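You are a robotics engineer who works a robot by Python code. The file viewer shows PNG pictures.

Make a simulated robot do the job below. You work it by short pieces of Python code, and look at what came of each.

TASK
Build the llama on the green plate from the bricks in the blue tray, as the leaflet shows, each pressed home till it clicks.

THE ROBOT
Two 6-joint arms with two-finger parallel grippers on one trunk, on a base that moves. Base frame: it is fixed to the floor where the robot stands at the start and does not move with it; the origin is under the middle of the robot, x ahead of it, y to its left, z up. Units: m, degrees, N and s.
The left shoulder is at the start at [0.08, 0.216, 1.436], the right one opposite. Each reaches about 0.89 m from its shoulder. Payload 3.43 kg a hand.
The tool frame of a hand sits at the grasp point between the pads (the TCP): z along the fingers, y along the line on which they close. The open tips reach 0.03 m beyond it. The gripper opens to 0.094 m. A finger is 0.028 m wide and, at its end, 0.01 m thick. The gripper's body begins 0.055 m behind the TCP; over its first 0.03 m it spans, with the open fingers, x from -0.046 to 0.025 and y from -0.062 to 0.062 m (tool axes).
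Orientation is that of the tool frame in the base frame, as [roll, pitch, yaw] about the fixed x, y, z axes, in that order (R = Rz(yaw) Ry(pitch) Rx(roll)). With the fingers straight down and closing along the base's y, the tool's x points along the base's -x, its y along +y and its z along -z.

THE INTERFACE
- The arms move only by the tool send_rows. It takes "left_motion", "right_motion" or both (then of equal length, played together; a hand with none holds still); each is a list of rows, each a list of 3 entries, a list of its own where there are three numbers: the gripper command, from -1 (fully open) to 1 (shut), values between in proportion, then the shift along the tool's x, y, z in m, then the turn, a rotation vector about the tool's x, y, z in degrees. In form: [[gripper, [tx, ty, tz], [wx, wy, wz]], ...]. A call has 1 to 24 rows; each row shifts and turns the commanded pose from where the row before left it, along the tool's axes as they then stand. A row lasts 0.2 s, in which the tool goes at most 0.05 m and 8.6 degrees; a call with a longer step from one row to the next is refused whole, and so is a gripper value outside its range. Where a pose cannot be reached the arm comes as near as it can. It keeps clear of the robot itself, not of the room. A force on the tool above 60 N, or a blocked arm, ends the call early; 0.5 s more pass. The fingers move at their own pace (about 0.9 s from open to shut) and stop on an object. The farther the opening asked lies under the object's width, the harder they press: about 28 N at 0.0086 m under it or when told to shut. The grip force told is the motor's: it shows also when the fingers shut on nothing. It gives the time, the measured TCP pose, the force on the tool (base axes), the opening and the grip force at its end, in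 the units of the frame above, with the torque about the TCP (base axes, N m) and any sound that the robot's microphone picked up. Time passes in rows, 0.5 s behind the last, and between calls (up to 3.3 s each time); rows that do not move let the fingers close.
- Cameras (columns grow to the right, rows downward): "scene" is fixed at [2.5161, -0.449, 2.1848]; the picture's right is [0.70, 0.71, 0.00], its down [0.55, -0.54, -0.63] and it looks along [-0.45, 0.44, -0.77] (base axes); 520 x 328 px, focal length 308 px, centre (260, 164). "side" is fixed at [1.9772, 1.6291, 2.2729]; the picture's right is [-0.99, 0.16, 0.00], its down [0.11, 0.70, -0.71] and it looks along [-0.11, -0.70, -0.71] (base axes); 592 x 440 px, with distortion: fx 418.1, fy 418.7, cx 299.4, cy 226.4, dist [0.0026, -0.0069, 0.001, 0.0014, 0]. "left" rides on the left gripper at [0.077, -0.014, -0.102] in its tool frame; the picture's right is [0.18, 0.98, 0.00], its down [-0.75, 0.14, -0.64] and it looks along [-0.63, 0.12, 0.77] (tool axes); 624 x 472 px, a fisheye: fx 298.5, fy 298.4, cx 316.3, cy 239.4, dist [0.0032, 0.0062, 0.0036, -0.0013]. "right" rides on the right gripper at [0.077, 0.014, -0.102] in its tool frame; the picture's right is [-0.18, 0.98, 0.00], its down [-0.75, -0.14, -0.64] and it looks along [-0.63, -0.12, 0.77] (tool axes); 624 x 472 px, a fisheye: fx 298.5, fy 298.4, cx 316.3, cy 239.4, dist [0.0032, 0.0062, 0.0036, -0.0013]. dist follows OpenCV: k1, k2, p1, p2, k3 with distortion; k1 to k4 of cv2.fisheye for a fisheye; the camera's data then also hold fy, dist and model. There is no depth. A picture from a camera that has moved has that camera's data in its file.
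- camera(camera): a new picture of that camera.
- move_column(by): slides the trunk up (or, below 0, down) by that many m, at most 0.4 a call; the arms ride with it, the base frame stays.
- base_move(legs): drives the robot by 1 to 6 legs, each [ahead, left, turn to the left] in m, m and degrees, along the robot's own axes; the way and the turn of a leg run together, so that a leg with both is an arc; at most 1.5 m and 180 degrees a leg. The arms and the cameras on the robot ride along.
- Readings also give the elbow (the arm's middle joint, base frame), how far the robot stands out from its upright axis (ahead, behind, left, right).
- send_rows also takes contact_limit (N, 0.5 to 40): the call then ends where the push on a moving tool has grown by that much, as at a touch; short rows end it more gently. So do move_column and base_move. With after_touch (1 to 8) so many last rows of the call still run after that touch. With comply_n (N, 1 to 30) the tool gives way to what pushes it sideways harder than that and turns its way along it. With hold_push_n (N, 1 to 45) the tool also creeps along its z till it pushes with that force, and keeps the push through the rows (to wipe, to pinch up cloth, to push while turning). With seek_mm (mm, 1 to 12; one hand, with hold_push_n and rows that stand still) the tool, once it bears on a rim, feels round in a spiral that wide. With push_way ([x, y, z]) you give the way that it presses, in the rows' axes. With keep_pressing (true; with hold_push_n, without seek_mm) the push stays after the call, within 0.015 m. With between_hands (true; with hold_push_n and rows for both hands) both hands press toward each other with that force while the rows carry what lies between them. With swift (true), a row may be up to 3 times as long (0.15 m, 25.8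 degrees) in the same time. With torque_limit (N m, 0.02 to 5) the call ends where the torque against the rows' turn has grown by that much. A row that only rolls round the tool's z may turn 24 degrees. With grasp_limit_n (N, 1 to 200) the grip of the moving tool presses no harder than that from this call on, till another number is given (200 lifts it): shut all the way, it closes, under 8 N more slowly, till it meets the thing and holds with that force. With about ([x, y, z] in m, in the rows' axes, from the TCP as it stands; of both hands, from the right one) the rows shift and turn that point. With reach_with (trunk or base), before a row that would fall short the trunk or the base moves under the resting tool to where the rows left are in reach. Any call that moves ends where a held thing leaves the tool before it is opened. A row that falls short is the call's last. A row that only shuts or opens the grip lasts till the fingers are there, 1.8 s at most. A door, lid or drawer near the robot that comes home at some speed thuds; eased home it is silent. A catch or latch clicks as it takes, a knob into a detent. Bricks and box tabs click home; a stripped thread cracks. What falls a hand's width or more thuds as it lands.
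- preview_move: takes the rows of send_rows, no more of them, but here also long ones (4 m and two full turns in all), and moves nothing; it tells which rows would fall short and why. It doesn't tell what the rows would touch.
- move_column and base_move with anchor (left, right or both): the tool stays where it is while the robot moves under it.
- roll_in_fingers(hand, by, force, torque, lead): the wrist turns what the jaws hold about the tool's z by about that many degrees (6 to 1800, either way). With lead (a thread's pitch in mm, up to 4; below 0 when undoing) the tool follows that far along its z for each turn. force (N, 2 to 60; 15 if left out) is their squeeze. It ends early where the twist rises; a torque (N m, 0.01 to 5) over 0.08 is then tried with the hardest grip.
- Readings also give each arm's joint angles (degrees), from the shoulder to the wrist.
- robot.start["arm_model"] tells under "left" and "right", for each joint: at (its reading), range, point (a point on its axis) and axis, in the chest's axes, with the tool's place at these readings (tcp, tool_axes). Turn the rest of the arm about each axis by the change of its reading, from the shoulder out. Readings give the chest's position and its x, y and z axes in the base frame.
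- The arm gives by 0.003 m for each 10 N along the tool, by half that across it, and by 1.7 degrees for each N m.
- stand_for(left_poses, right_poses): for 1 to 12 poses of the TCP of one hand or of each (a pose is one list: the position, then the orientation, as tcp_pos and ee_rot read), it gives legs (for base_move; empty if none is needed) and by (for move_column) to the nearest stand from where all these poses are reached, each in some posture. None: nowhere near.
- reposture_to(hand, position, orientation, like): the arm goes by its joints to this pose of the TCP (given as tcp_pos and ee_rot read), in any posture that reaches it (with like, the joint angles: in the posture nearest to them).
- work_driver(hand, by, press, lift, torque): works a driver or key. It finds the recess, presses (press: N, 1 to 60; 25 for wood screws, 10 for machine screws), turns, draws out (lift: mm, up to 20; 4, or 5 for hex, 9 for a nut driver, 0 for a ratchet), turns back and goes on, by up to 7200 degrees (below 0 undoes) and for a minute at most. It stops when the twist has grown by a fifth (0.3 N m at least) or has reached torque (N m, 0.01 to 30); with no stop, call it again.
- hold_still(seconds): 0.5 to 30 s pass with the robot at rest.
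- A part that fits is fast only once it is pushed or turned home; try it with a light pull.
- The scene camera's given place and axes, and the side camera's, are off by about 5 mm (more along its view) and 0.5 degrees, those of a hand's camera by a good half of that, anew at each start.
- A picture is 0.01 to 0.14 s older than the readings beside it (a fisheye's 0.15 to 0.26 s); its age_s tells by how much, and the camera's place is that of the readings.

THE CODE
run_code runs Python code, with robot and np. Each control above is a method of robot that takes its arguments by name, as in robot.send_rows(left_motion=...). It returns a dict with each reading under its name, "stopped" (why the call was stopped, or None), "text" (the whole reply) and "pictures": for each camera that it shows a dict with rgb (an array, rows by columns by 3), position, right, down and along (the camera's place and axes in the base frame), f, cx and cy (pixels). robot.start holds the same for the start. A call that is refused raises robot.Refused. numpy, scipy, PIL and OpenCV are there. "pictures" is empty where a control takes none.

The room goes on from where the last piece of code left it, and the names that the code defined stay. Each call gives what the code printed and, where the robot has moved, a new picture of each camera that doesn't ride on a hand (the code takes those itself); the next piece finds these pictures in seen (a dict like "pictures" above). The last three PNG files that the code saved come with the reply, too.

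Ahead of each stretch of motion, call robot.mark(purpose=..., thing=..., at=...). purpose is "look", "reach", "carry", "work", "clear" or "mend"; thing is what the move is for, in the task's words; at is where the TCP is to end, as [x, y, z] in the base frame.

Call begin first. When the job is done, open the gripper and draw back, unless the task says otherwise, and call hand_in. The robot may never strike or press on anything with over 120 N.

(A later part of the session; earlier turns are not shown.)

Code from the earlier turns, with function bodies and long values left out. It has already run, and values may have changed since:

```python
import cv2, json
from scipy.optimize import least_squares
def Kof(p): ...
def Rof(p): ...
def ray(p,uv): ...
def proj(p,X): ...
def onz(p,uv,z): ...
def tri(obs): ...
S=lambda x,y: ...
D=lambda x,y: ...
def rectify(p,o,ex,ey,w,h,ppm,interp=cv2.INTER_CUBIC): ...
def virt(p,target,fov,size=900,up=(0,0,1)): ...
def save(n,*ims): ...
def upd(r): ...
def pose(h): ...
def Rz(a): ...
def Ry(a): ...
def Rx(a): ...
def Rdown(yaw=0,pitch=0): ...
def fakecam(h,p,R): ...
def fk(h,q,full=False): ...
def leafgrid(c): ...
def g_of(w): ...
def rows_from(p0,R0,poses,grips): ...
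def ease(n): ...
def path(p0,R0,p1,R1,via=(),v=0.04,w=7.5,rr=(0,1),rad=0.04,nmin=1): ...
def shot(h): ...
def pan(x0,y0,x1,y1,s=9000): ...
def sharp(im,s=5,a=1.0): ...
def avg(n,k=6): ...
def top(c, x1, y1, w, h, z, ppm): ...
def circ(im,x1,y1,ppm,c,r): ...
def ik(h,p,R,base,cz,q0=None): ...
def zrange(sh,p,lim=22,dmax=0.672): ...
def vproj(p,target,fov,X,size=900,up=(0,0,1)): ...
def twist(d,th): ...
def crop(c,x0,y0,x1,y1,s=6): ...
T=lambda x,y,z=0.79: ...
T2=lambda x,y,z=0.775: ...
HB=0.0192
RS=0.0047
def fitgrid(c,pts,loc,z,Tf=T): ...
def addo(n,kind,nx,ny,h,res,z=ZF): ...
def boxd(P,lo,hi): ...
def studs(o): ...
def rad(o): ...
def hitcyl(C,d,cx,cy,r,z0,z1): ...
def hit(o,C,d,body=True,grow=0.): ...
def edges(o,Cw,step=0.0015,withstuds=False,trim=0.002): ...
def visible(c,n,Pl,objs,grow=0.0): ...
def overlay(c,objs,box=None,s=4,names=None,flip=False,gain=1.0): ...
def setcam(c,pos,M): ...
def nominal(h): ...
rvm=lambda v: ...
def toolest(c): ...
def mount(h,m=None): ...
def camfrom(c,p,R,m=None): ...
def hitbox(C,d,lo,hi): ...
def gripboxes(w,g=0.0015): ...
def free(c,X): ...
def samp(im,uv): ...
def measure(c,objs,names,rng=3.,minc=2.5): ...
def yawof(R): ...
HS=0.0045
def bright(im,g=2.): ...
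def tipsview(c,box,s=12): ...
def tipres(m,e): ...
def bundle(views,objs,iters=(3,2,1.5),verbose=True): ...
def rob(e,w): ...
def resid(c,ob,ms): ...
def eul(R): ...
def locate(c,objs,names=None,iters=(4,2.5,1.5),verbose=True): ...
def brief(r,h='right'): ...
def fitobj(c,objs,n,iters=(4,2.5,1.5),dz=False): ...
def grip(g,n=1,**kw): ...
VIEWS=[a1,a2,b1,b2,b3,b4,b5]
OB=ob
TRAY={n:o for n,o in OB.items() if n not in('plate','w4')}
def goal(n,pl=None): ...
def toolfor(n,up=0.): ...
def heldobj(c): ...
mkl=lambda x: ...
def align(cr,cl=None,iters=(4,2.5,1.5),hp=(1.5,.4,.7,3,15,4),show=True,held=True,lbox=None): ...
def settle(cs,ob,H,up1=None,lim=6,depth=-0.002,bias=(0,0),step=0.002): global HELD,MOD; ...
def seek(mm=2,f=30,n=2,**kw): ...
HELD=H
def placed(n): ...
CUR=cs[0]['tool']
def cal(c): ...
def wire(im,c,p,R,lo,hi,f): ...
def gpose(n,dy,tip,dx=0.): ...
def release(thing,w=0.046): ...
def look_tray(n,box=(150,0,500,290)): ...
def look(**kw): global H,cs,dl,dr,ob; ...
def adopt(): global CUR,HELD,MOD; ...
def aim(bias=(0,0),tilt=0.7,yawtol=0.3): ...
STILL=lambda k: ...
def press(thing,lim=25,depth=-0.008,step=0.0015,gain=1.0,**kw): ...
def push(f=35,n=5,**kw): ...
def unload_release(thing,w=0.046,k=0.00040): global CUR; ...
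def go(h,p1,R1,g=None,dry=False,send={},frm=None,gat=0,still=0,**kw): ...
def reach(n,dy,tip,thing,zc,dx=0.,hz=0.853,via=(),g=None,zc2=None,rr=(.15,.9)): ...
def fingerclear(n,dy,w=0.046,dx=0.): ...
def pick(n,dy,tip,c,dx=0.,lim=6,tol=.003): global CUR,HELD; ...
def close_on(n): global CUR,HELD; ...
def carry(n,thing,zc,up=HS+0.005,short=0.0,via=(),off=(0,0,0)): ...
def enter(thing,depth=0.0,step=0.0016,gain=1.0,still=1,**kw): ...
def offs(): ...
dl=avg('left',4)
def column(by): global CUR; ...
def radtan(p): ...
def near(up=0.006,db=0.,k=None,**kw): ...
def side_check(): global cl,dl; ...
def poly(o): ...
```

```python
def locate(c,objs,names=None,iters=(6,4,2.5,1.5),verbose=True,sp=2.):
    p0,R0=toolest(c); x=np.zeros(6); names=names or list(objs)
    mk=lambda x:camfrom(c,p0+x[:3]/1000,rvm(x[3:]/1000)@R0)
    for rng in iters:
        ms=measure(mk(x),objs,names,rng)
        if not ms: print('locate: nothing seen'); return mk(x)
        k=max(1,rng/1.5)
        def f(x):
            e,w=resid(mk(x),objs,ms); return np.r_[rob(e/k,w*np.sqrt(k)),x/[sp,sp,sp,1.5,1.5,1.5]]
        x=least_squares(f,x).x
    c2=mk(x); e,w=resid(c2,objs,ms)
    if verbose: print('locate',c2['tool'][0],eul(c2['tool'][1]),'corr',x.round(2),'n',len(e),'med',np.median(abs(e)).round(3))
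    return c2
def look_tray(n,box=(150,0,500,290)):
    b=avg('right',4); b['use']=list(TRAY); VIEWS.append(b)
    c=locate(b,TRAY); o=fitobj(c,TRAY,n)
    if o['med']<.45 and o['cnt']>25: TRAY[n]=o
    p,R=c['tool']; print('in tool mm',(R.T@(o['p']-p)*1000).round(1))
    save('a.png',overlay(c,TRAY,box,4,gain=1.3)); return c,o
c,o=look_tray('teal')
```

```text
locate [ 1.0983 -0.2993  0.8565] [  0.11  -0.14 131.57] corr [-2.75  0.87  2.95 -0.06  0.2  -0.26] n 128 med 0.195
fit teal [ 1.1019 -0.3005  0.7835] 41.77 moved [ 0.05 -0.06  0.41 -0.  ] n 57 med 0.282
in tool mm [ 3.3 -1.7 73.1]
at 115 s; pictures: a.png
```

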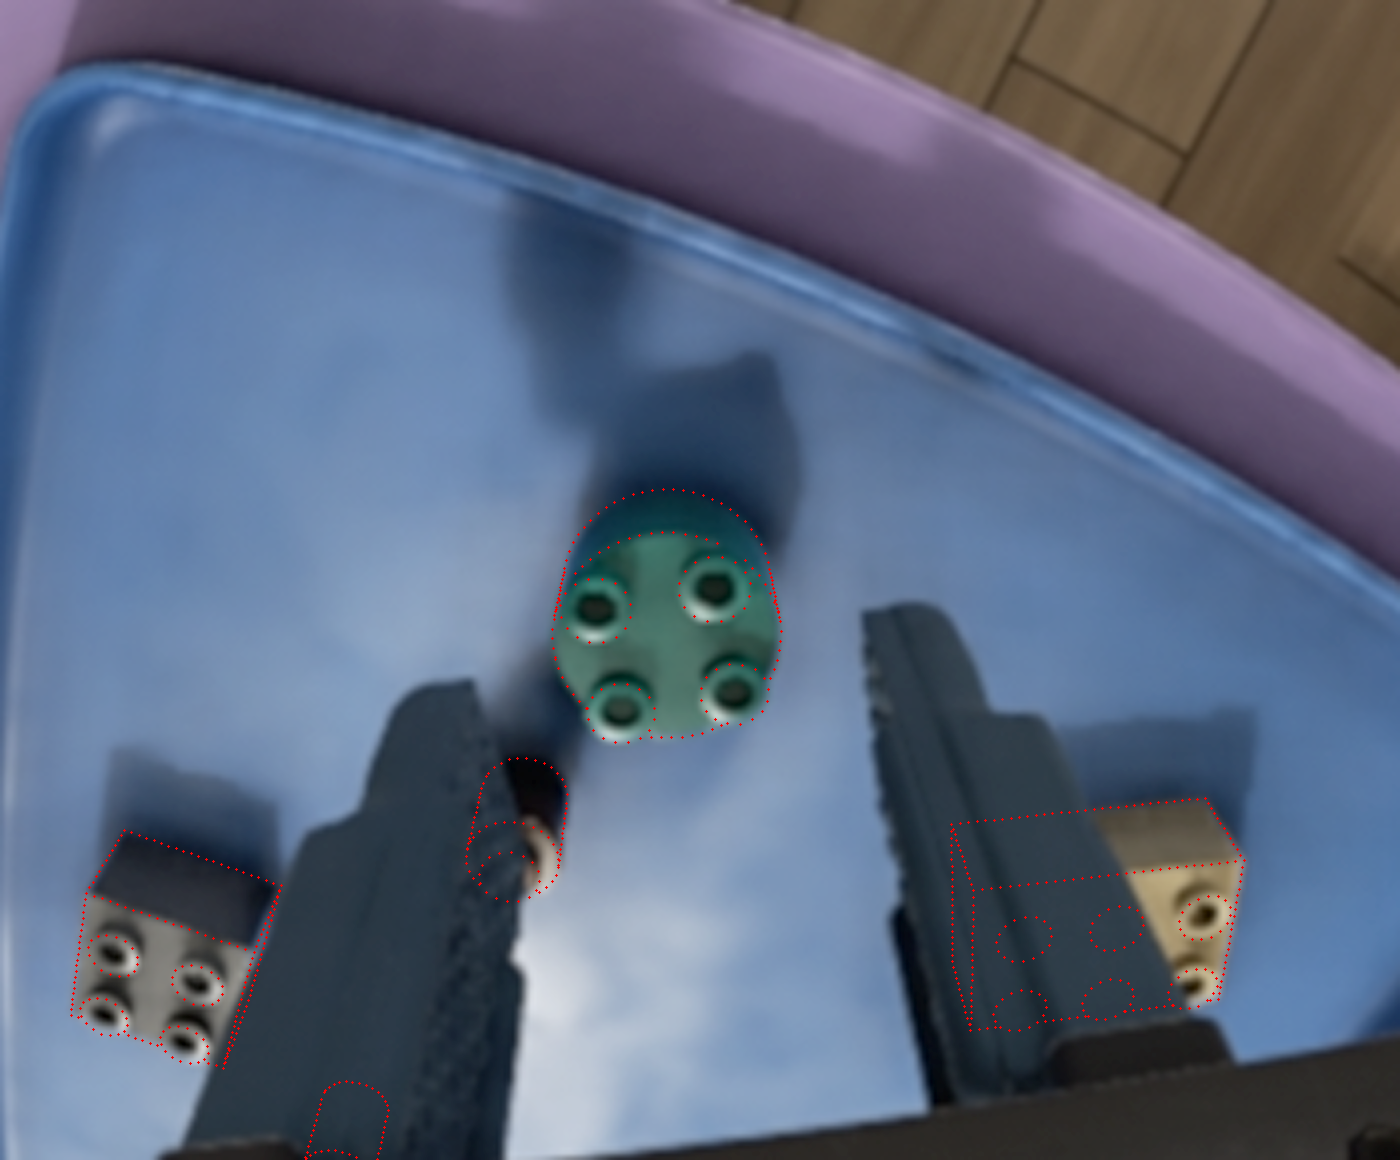

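```python
def reach(n,dy,tip,thing,zc,dx=0.,hz=0.853,via=(),g=None,zc2=None,rr=(.15,.9)):
    pg,Rg=gpose(n,dy,tip,dx); robot.mark(purpose='reach',thing=thing,at=pg.tolist()); p,R=CUR
    return go('right',np.r_[pg[:2],hz],Rg,frm=CUR,via=[np.r_[p[:2],zc]]+list(via)+[np.r_[pg[:2],zc2 or hz+.012]],rr=rr,rad=.02,still=2,g=g,gat=4)
c=camfrom(c,*toolest(VIEWS[-1]))
b=pick('teal',90,0.006,c)
carry('teal','teal round brick',0.889,up=0.012,off=(0.004,0,0))
look(hp=(1.5,.4,.7,3,15,50))
```

```text
t 116.5 stopped: None | [1.103, -0.3011, 0.8187] [  0.12  -0.29 131.6 ] F [0.5, 0.4, -0.9] T [0.02, 0.03, -0.02] w 0.0444 g 0.0 q [54.2, 35.4, 0.0, 52.9, 0.1, -88.1, -122.0] cz 1.3454
locate [ 1.1029 -0.3     0.8205] [  0.11  -0.29 131.6 ] corr [-0.84  0.72  0.81 -0.26  0.31  0.79] n 109 med 0.265
fit teal [ 1.1017 -0.3005  0.7835] 41.15 moved [-0.13  0.01 -0.63 -0.  ] n 62 med 0.352
in tool mm [-0.5  1.4 37.1]
t 117.6 stopped: None | [1.1027, -0.301, 0.8188] [ -0.21   0.08 131.6 ] F [-0.4, 0.7, 1.2] T [0.05, -0.01, 0.02] w 0.0302 g 28.1 q [54.1, 35.7, 0.0, 52.4, -0.2, -88.2, -121.9] cz 1.3454
   >> left_mean force: [0.15, -0.02, 0.0]
   >> right_mean force: [-0.2, -0.39, 0.25]
locate [ 1.1024 -0.2997  0.8195] [ -0.21   0.06 131.58] corr [-0.85  1.28  0.41  0.09  0.01 -0.  ] n 42 med 0.143
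held [0.    0.    0.036]
t 121.6 stopped: None | [0.706, 0.0109, 0.8811] [ 0.12 -0.19 97.4 ] F [-0.1, 0.3, -0.3] T [0.03, 0.01, -0.02] w 0.0302 g 28.0 q [-5.7, 13.8, 0.0, 98.0, -0.1, -111.7, -28.0] cz 1.3454
   >> left_mean force: [0.33, -0.22, -0.12]
   >> right_mean force: [-0.22, 0.42, -0.15]
tool [-0.67 -0.04  0.81 -0.74 -1.02  0.1 ] left [ 1.41  0.03 -0.24  0.9  -0.31  0.13] 
held [-0.14 -0.4   0.11 -0.6  11.77 39.48] plate [-0.33  0.41  0.47]
{'plate': (161, 0.12), 'w1': (33, 0.14), 'body': (63, 0.15), 'pink': (60, 0.23), 'slope': (30, 0.44), 'teal': (50, 0.41)}
{'plate': (197, 0.22), 'w4': (30, 0.43), 'w1': (14, 0.32), 'body': (127, 0.2), 'pink': (85, 0.13), 'slope': (61, 0.34), 'teal': (16, 0.14)}
offset in plate frame mm [ 4.42  3.7  13.84] rot deg [ 0.22 -0.63 -2.19]
at 122 s; pictures: scene, side, a.png
```

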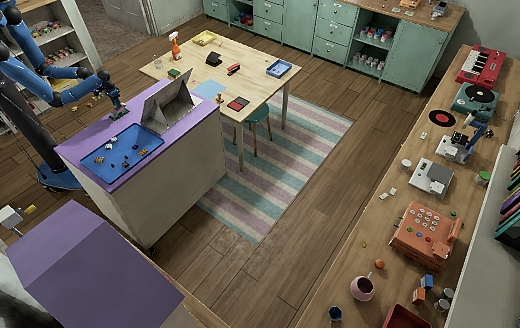

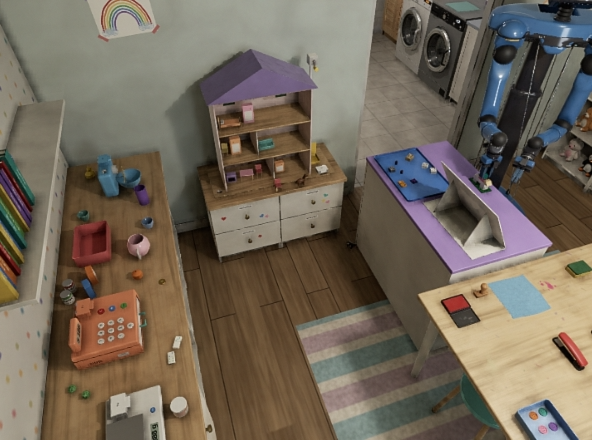

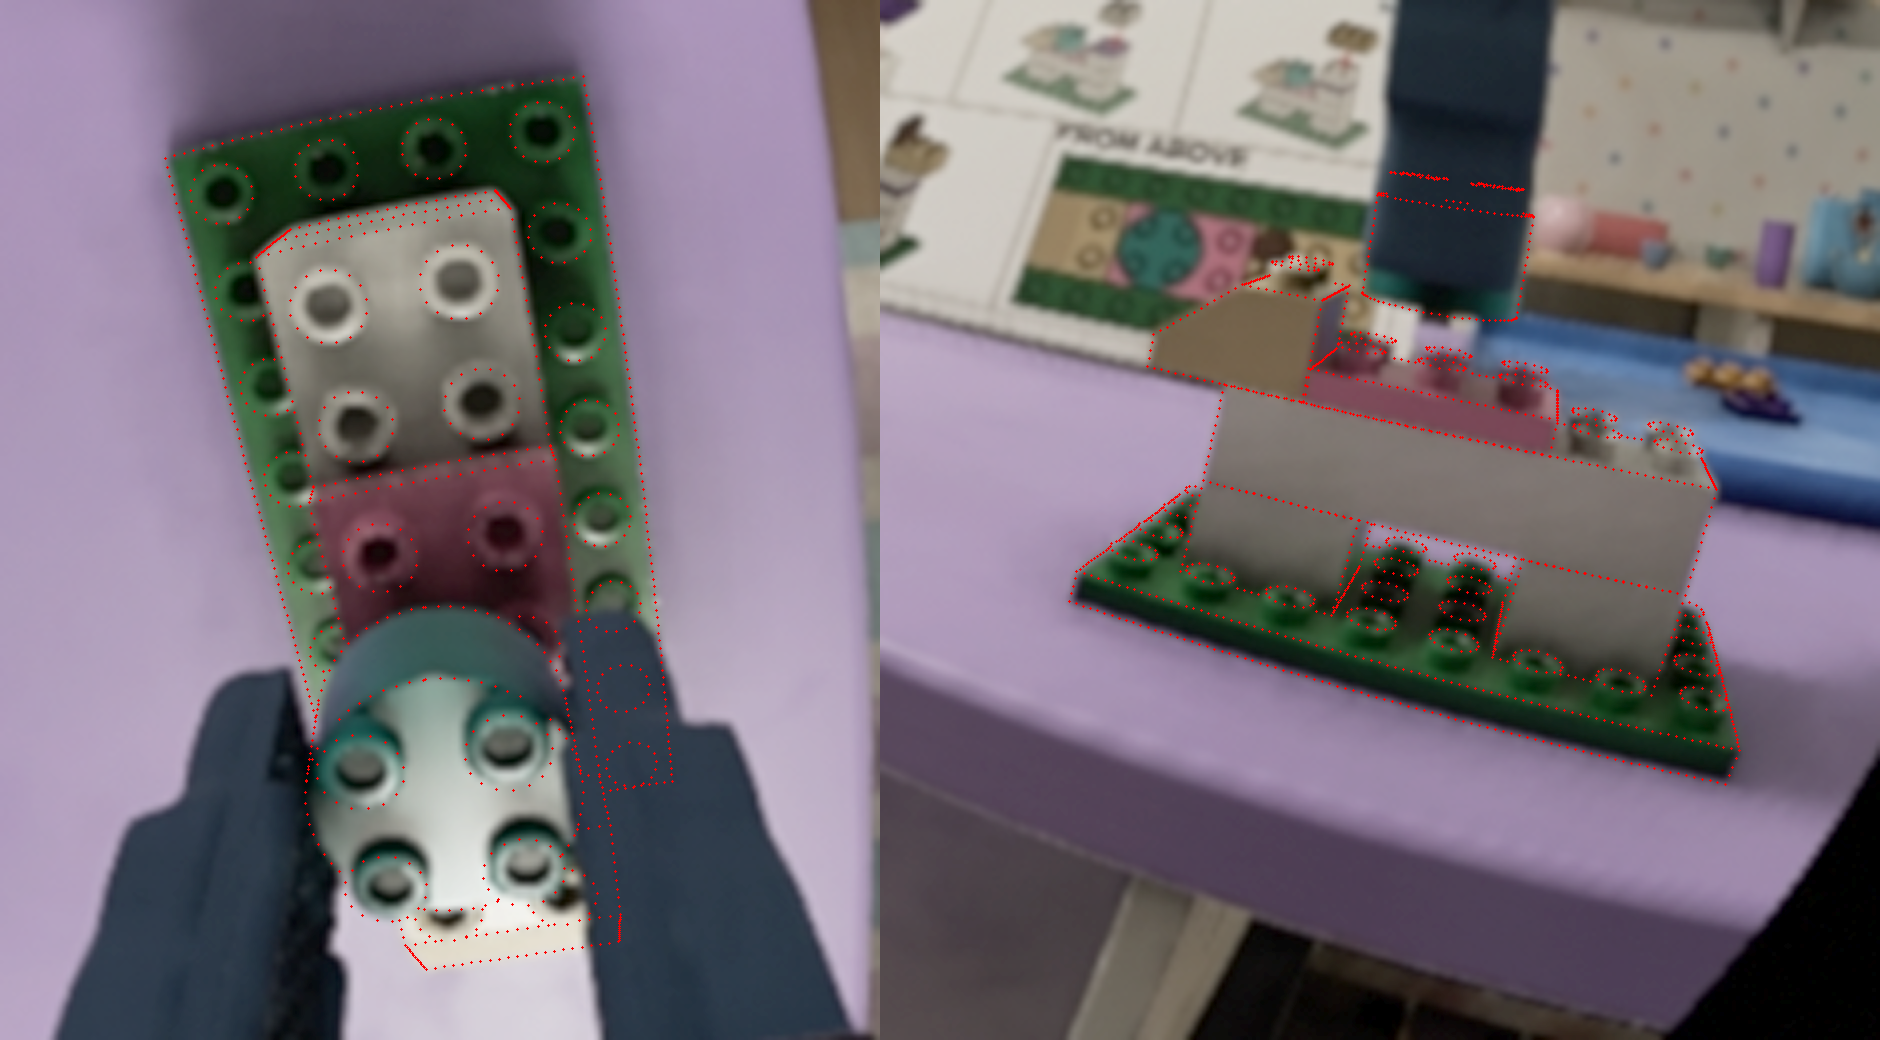

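```python
def toolview(c,z,half=0.02,ppm=20000):
    t,Q=mount('right'); c2=setcam(c,t,Q)
    im=np.ascontiguousarray(bright(rectify(c2,(half,-half,z),(0,1,0),(-1,0,0),2*half,2*half,ppm),1.5))
    for sx in(-1,1):
        for sy in(-1,1):
            ctr=(int((half+sy*.008-.0002)*ppm),int((half-sx*.008)*ppm))
            for r_ in(RS,0.0028): cv2.circle(im,ctr,int(r_*ppm),(255,0,0),1)
    return im
zz=0.036-HB-HS
save('a.png',toolview(b,zz),toolview(dr,zz))
cb=cal(b); p,R=cb['tool']; o=dict(OB['teal']); o['p']=p+R@HELD['p'];o['R']=R@HELD['R']
cb['w']=0.04; _=fitobj(cb,{'teal':o},'teal')
```

```text
fit teal [ 1.1031 -0.301   0.783 ] -48.11 moved [-0.11  0.14  0.3  -0.  ] n 25 med 0.331
at 122 s; pictures: a.png
```

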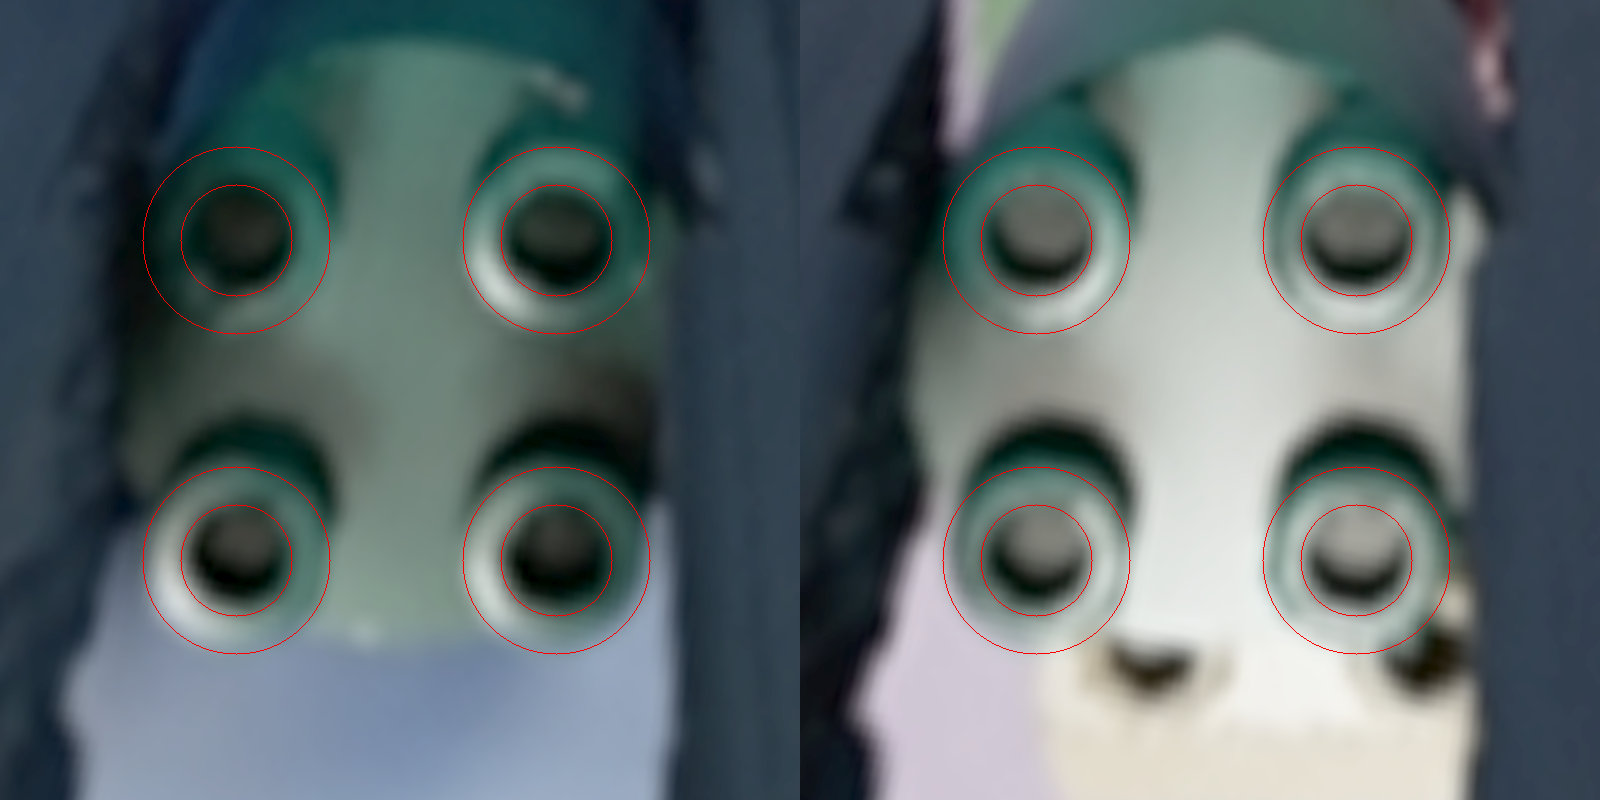

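```python
HELD['p']=np.array([0.0003,-0.0002,0.036]); HPT=(.3,.2,.5,2,4,1)
cs,ob,H=align(dr,dl,hp=HPT,show=False)
near(0.0058,bias=(0.0008,0),tilt=1.0,yawtol=.6); look(hp=HPT)
```

```text
tool [-0.67 -0.03  0.77 -0.81 -1.09  0.1 ] left [ 1.4   0.02 -0.22  0.94 -0.3   0.11] 
held [-0.43 -0.05 -0.07 -0.15  2.89  0.04] plate [-0.32  0.4   0.37]
{'plate': (161, 0.13), 'w1': (33, 0.14), 'body': (63, 0.15), 'pink': (60, 0.22), 'slope': (29, 0.39), 'teal': (53, 0.49)}
{'plate': (197, 0.21), 'w4': (30, 0.43), 'w1': (14, 0.33), 'body': (128, 0.21), 'pink': (85, 0.13), 'slope': (61, 0.35), 'teal': (17, 0.14)}
offset in plate frame mm [ 4.42  3.54 13.98] rot deg [ 0.25 -0.13  0.08]
need rad,tan mm 1.54 4.82
t 122.8 stopped: None | [0.6989, 0.0154, 0.8722] [ 0.12 -0.19 97.4 ] F [0.0, 0.1, 0.3] T [0.0, -0.04, 0.0] w 0.0302 g 28.0 q [-6.5, 13.7, 0.0, 96.6, -0.2, -110.2, -27.2] cz 1.3454
   >> left_mean force: [0.08, 0.37, 0.11]
   >> right_mean force: [-0.33, -0.11, -0.25]
tool [-0.29  0.06  0.58 -1.32 -1.52  0.14] left [ 0.68 -0.11 -0.19  1.01 -0.2  -0.18] 
held [-0.12  0.03 -0.14 -0.04  0.4   0.05] plate [-0.8  -0.18  0.32]
{'plate': (160, 0.13), 'w1': (29, 0.12), 'body': (63, 0.17), 'pink': (61, 0.31), 'slope': (40, 0.42), 'teal': (52, 0.4)}
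{'plate': (176, 0.14), 'w4': (23, 0.19), 'w1': (9, 0.29), 'body': (119, 0.17), 'pink': (80, 0.11), 'slope': (44, 0.48), 'teal': (16, 0.33)}
offset in plate frame mm [-0.06 -1.4   5.38] rot deg [ 0.26 -0.26  0.05]
at 123 s; pictures: scene, side, a.png
```

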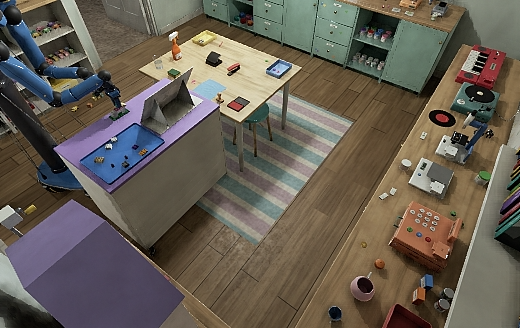

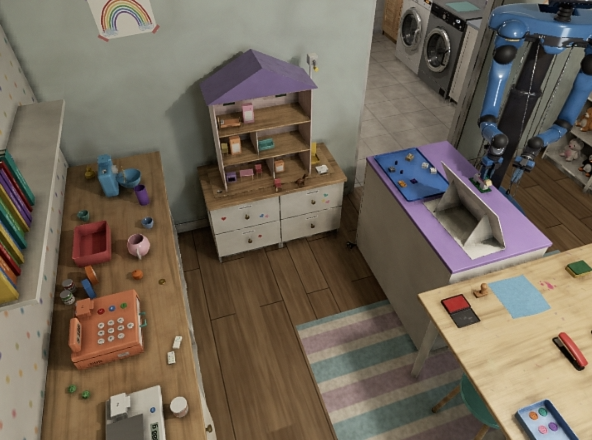

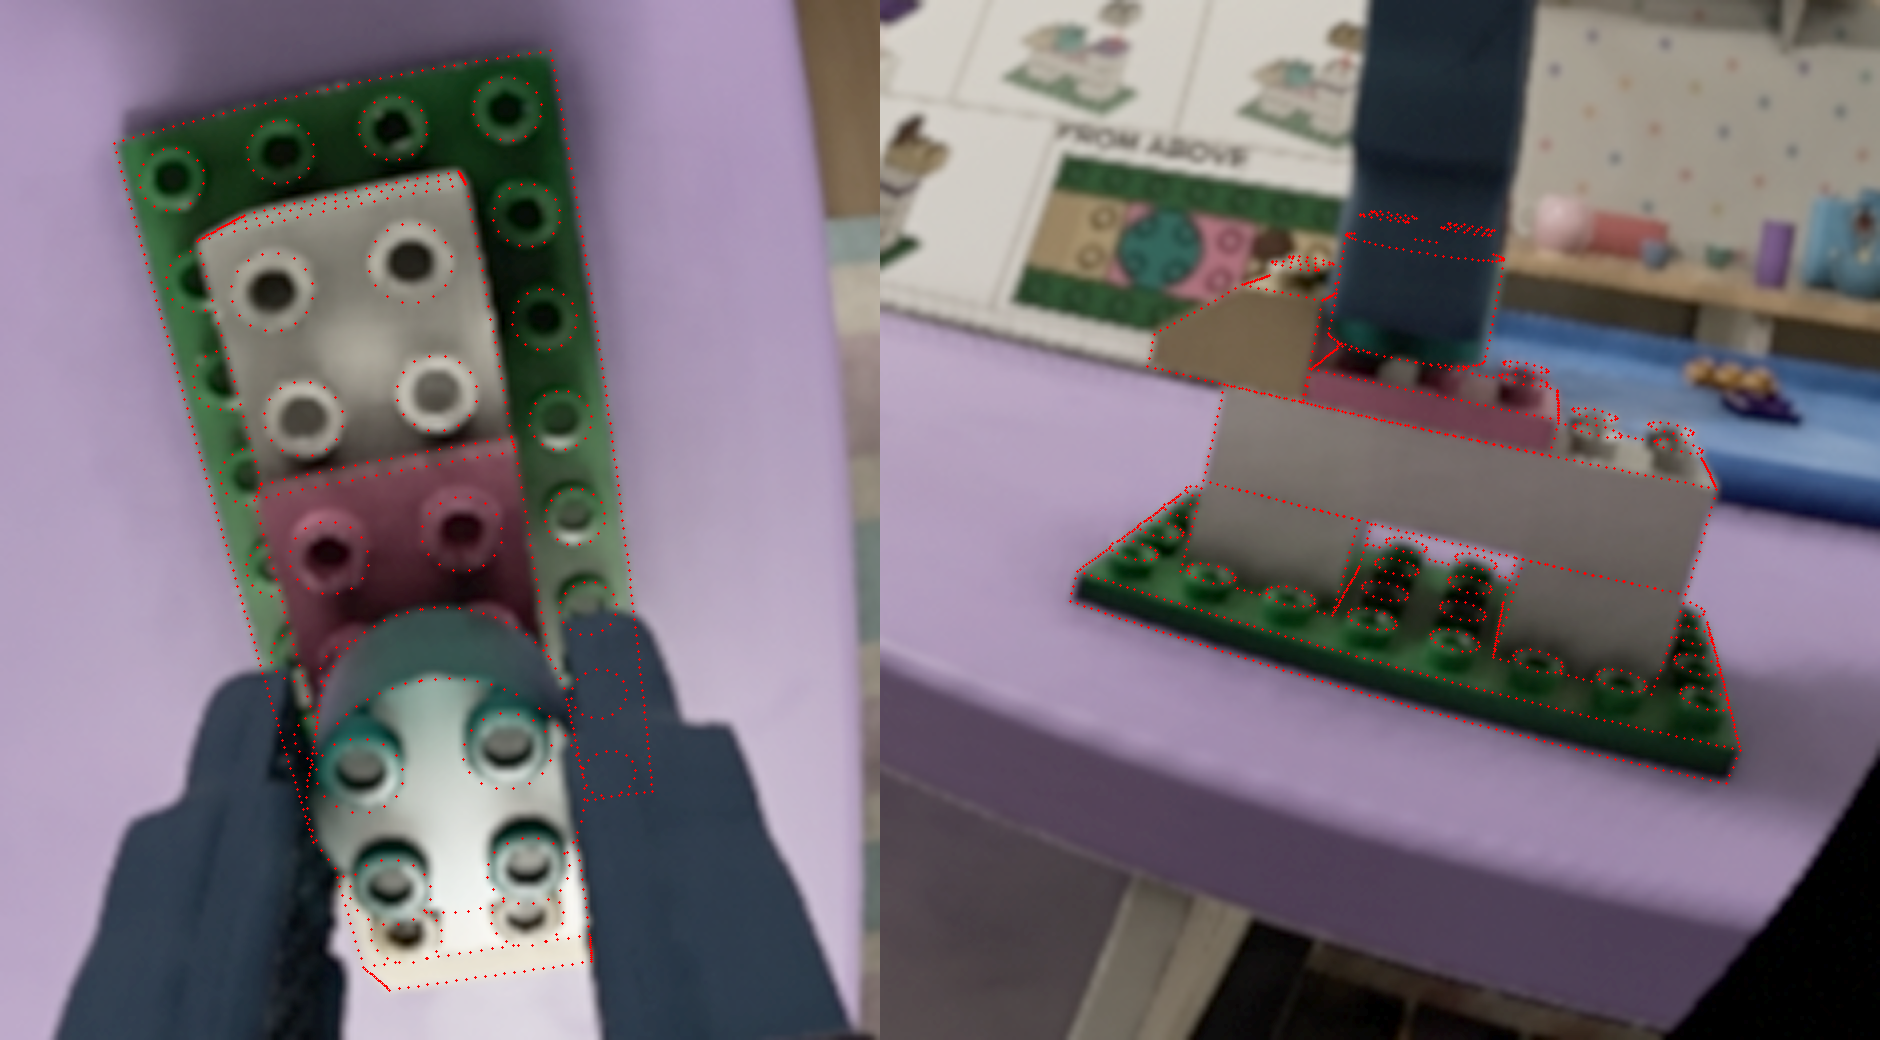

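```python
def finish(thing,f=34,hp=(1.5,.4,.7,3,15,4),n=6,**kw):
    r=enter(thing,tilt=1.0,yawtol=.6,**kw); look(hp=hp)
    if np.hypot(*offs()[:2])<0.7 or offs()[2]<3.3:
        adopt(); r=push(f,n); look(hp=(1,.3,1.5,3,15,2))
    return r
near(0.005,tilt=1.0,yawtol=.6); look(hp=HPT)
if np.hypot(*offs()[:2])<0.9: r=finish('teal round brick',hp=HPT,gain=0.8)
```

```text
need rad,tan mm 0.58 -1.28
t 123.7 stopped: None | [0.7013, 0.0137, 0.8723] [ 0.13 -0.19 97.5 ] F [0.2, 0.4, -0.1] T [0.04, -0.02, 0.0] w 0.0302 g 27.6 q [-6.3, 13.8, 0.0, 96.5, -0.2, -110.1, -27.4] cz 1.3454
   >> left_mean force: [0.06, -0.2, 0.33]
   >> right_mean force: [0.13, 0.1, -0.52]
tool [-0.4   0.29  0.54 -1.19 -1.24  0.11] left [ 0.8  -0.56 -0.16  0.88 -0.21 -0.38] 
held [-0.03 -0.   -0.02 -0.1   0.05  0.04] plate [ 0.06 -0.33 -0.24]
{'plate': (148, 0.1), 'w1': (29, 0.09), 'body': (64, 0.15), 'pink': (61, 0.24), 'slope': (35, 0.48), 'teal': (50, 0.46)}
{'plate': (180, 0.18), 'w4': (30, 0.37), 'w1': (11, 0.26), 'body': (128, 0.2), 'pink': (84, 0.14), 'slope': (44, 0.47), 'teal': (17, 0.36)}
offset in plate frame mm [0.25 0.57 5.15] rot deg [ 0.28 -0.2   0.08]
t 125.0 stopped: None | [0.7012, 0.0139, 0.8705] [ 0.14 -0.28 97.5 ] F [-0.1, -0.1, 6.9] T [-0.04, -0.01, 0.0] w 0.0302 g 28.2 q [-6.4, 13.7, 0.0, 96.1, -0.2, -109.6, -27.3] cz 1.3458
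tool [-0.47  0.11  0.19 -1.13 -1.27  0.07] left [ 1.   -0.22  0.26  0.42 -0.5  -0.04] 
held [ 0.   -0.03  0.03 -0.13  0.11  0.05] plate [-0.43 -0.05 -3.34]
{'plate': (160, 0.12), 'w1': (29, 0.2), 'body': (64, 0.14), 'pink': (62, 0.2), 'slope': (40, 0.3), 'teal': (51, 0.5)}
{'plate': (180, 0.17), 'w4': (30, 0.56), 'w1': (10, 0.42), 'body': (128, 0.17), 'pink': (78, 0.1), 'slope': (43, 0.72), 'teal': (13, 0.66)}
offset in plate frame mm [0.05 0.17 3.23] rot deg [ 0.34 -0.15  0.26]
t 126.4 stopped: None | [0.7017, 0.0136, 0.866] [ 0.75 -0.31 97.4 ] F [-0.1, -5.3, 34.4] T [-0.14, 0.11, 0.0] w 0.0302 g 27.8 q [-6.3, 13.7, 0.0, 95.1, 0.0, -108.3, -27.4] cz 1.346
   >> left_mean force: [-0.19, -0.08, -0.17]
   >> right_mean force: [-0.41, -2.86, 24.87]
   >> heard: click
tool [-0.69  0.32  0.86 -1.74 -1.03  0.05] left [ 1.41 -0.67  0.58  0.5  -0.61 -0.23] 
held [-0.3  -0.13 -0.48 -0.45 -0.51  0.25] plate [-0.07  0.06  0.08]
{'plate': (154, 0.13), 'w1': (31, 0.14), 'body': (63, 0.19), 'pink': (61, 0.19), 'slope': (37, 0.26), 'teal': (35, 0.47)}
{'plate': (178, 0.12), 'w4': (30, 0.34), 'w1': (11, 0.22), 'body': (130, 0.2), 'pink': (78, 0.13), 'slope': (38, 0.78), 'teal': (10, 0.17)}
offset in plate frame mm [-0.56  0.38 -0.31] rot deg [0.44 0.35 0.27]
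at 126 s; pictures: scene, side, a.png
```

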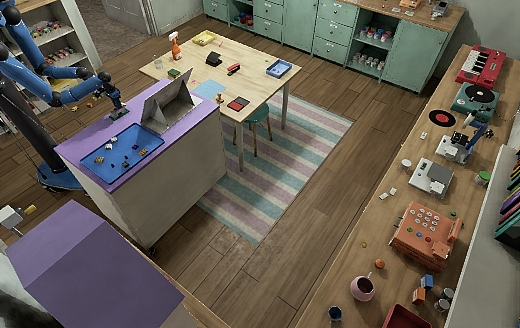

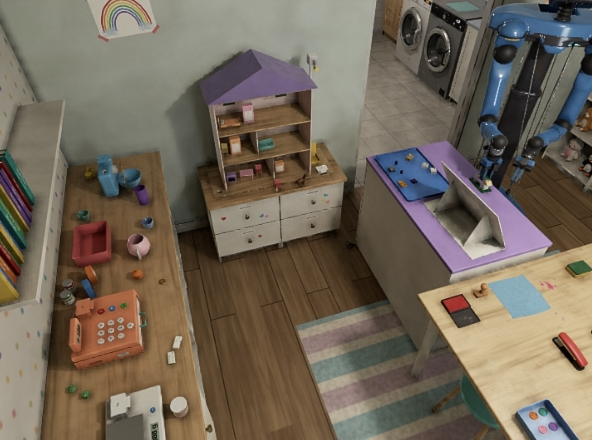

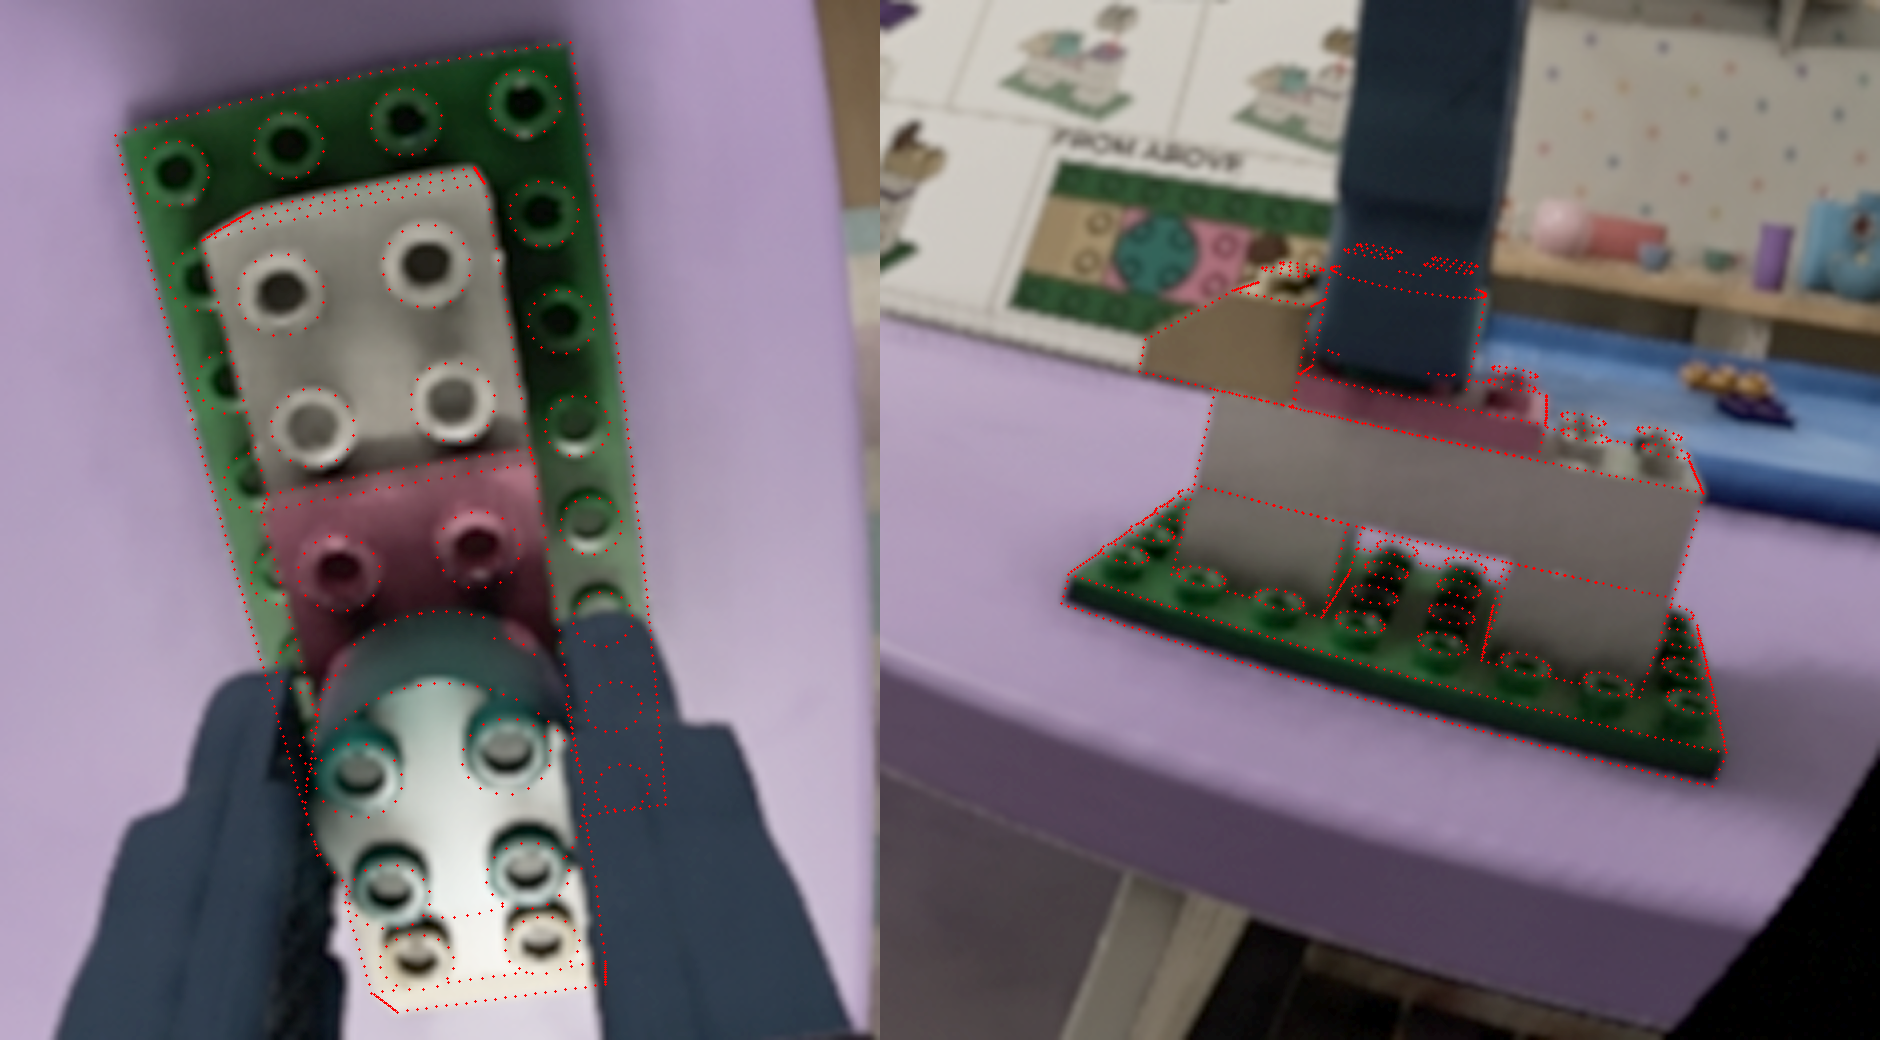

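```python
def toward(n,d,z):
    v_=(TRAY[n]['p']-CUR[0])[:2]; return np.r_[CUR[0][:2]+d*v_/np.linalg.norm(v_),z]
adopt(); placed('teal')
unload_release('teal round brick',w=0.045)
reach('w3',180,0.007,'white 2x2 brick (neck)',0.896,via=[toward('w3',.07,.892)])
c,o=look_tray('w3'); side_check()
```

```text
t 127.0 stopped: None | [0.7003, 0.0156, 0.8666] [ 0.53 -0.23 97.5 ] F [0.4, -0.5, 6.3] T [0.16, 0.0, -0.03] w 0.0302 g 27.8 q [-6.3, 13.5, 0.0, 95.8, 0.0, -108.8, -27.4] cz 1.3449
t 127.9 stopped: None | [0.7026, 0.0135, 0.865] [ 0.3   0.04 97.6 ] F [0.1, 0.5, 0.0] T [-0.02, 0.0, -0.02] w 0.0452 g 0.1 q [-6.2, 13.5, 0.0, 95.6, 0.2, -109.0, -27.4] cz 1.3449
t 130.7 stopped: None | [0.9439, -0.201, 0.8534] [ -0.08   0.06 143.8 ] F [0.4, -0.4, 1.0] T [-0.01, -0.01, -0.01] w 0.0452 g 0.0 q [37.4, 13.4, 0.0, 93.5, -0.2, -107.0, -117.4] cz 1.345
   >> left_mean force: [0.3, 0.05, 0.06]
   >> right_mean force: [0.32, 0.31, -0.06]
locate [ 0.9432 -0.1995  0.8537] [ -0.07  -0.06 143.79] corr [-1.23  1.3   0.53  0.59 -1.52 -0.21] n 412 med 0.199
fit w3 [ 0.948  -0.2005  0.7835] -36.29 moved [ 0.02 -0.05 -0.11  0.  ] n 118 med 0.173
in tool mm [ 4.4 -2.1 70.3]
locate [0.5562 0.0615 0.8653] [ 32.54 -36.93  41.09] corr [0.57 0.39 0.03 0.39 0.02 0.01] n 515 med 0.189
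at 131 s; pictures: scene, side, a.png, b.png
```

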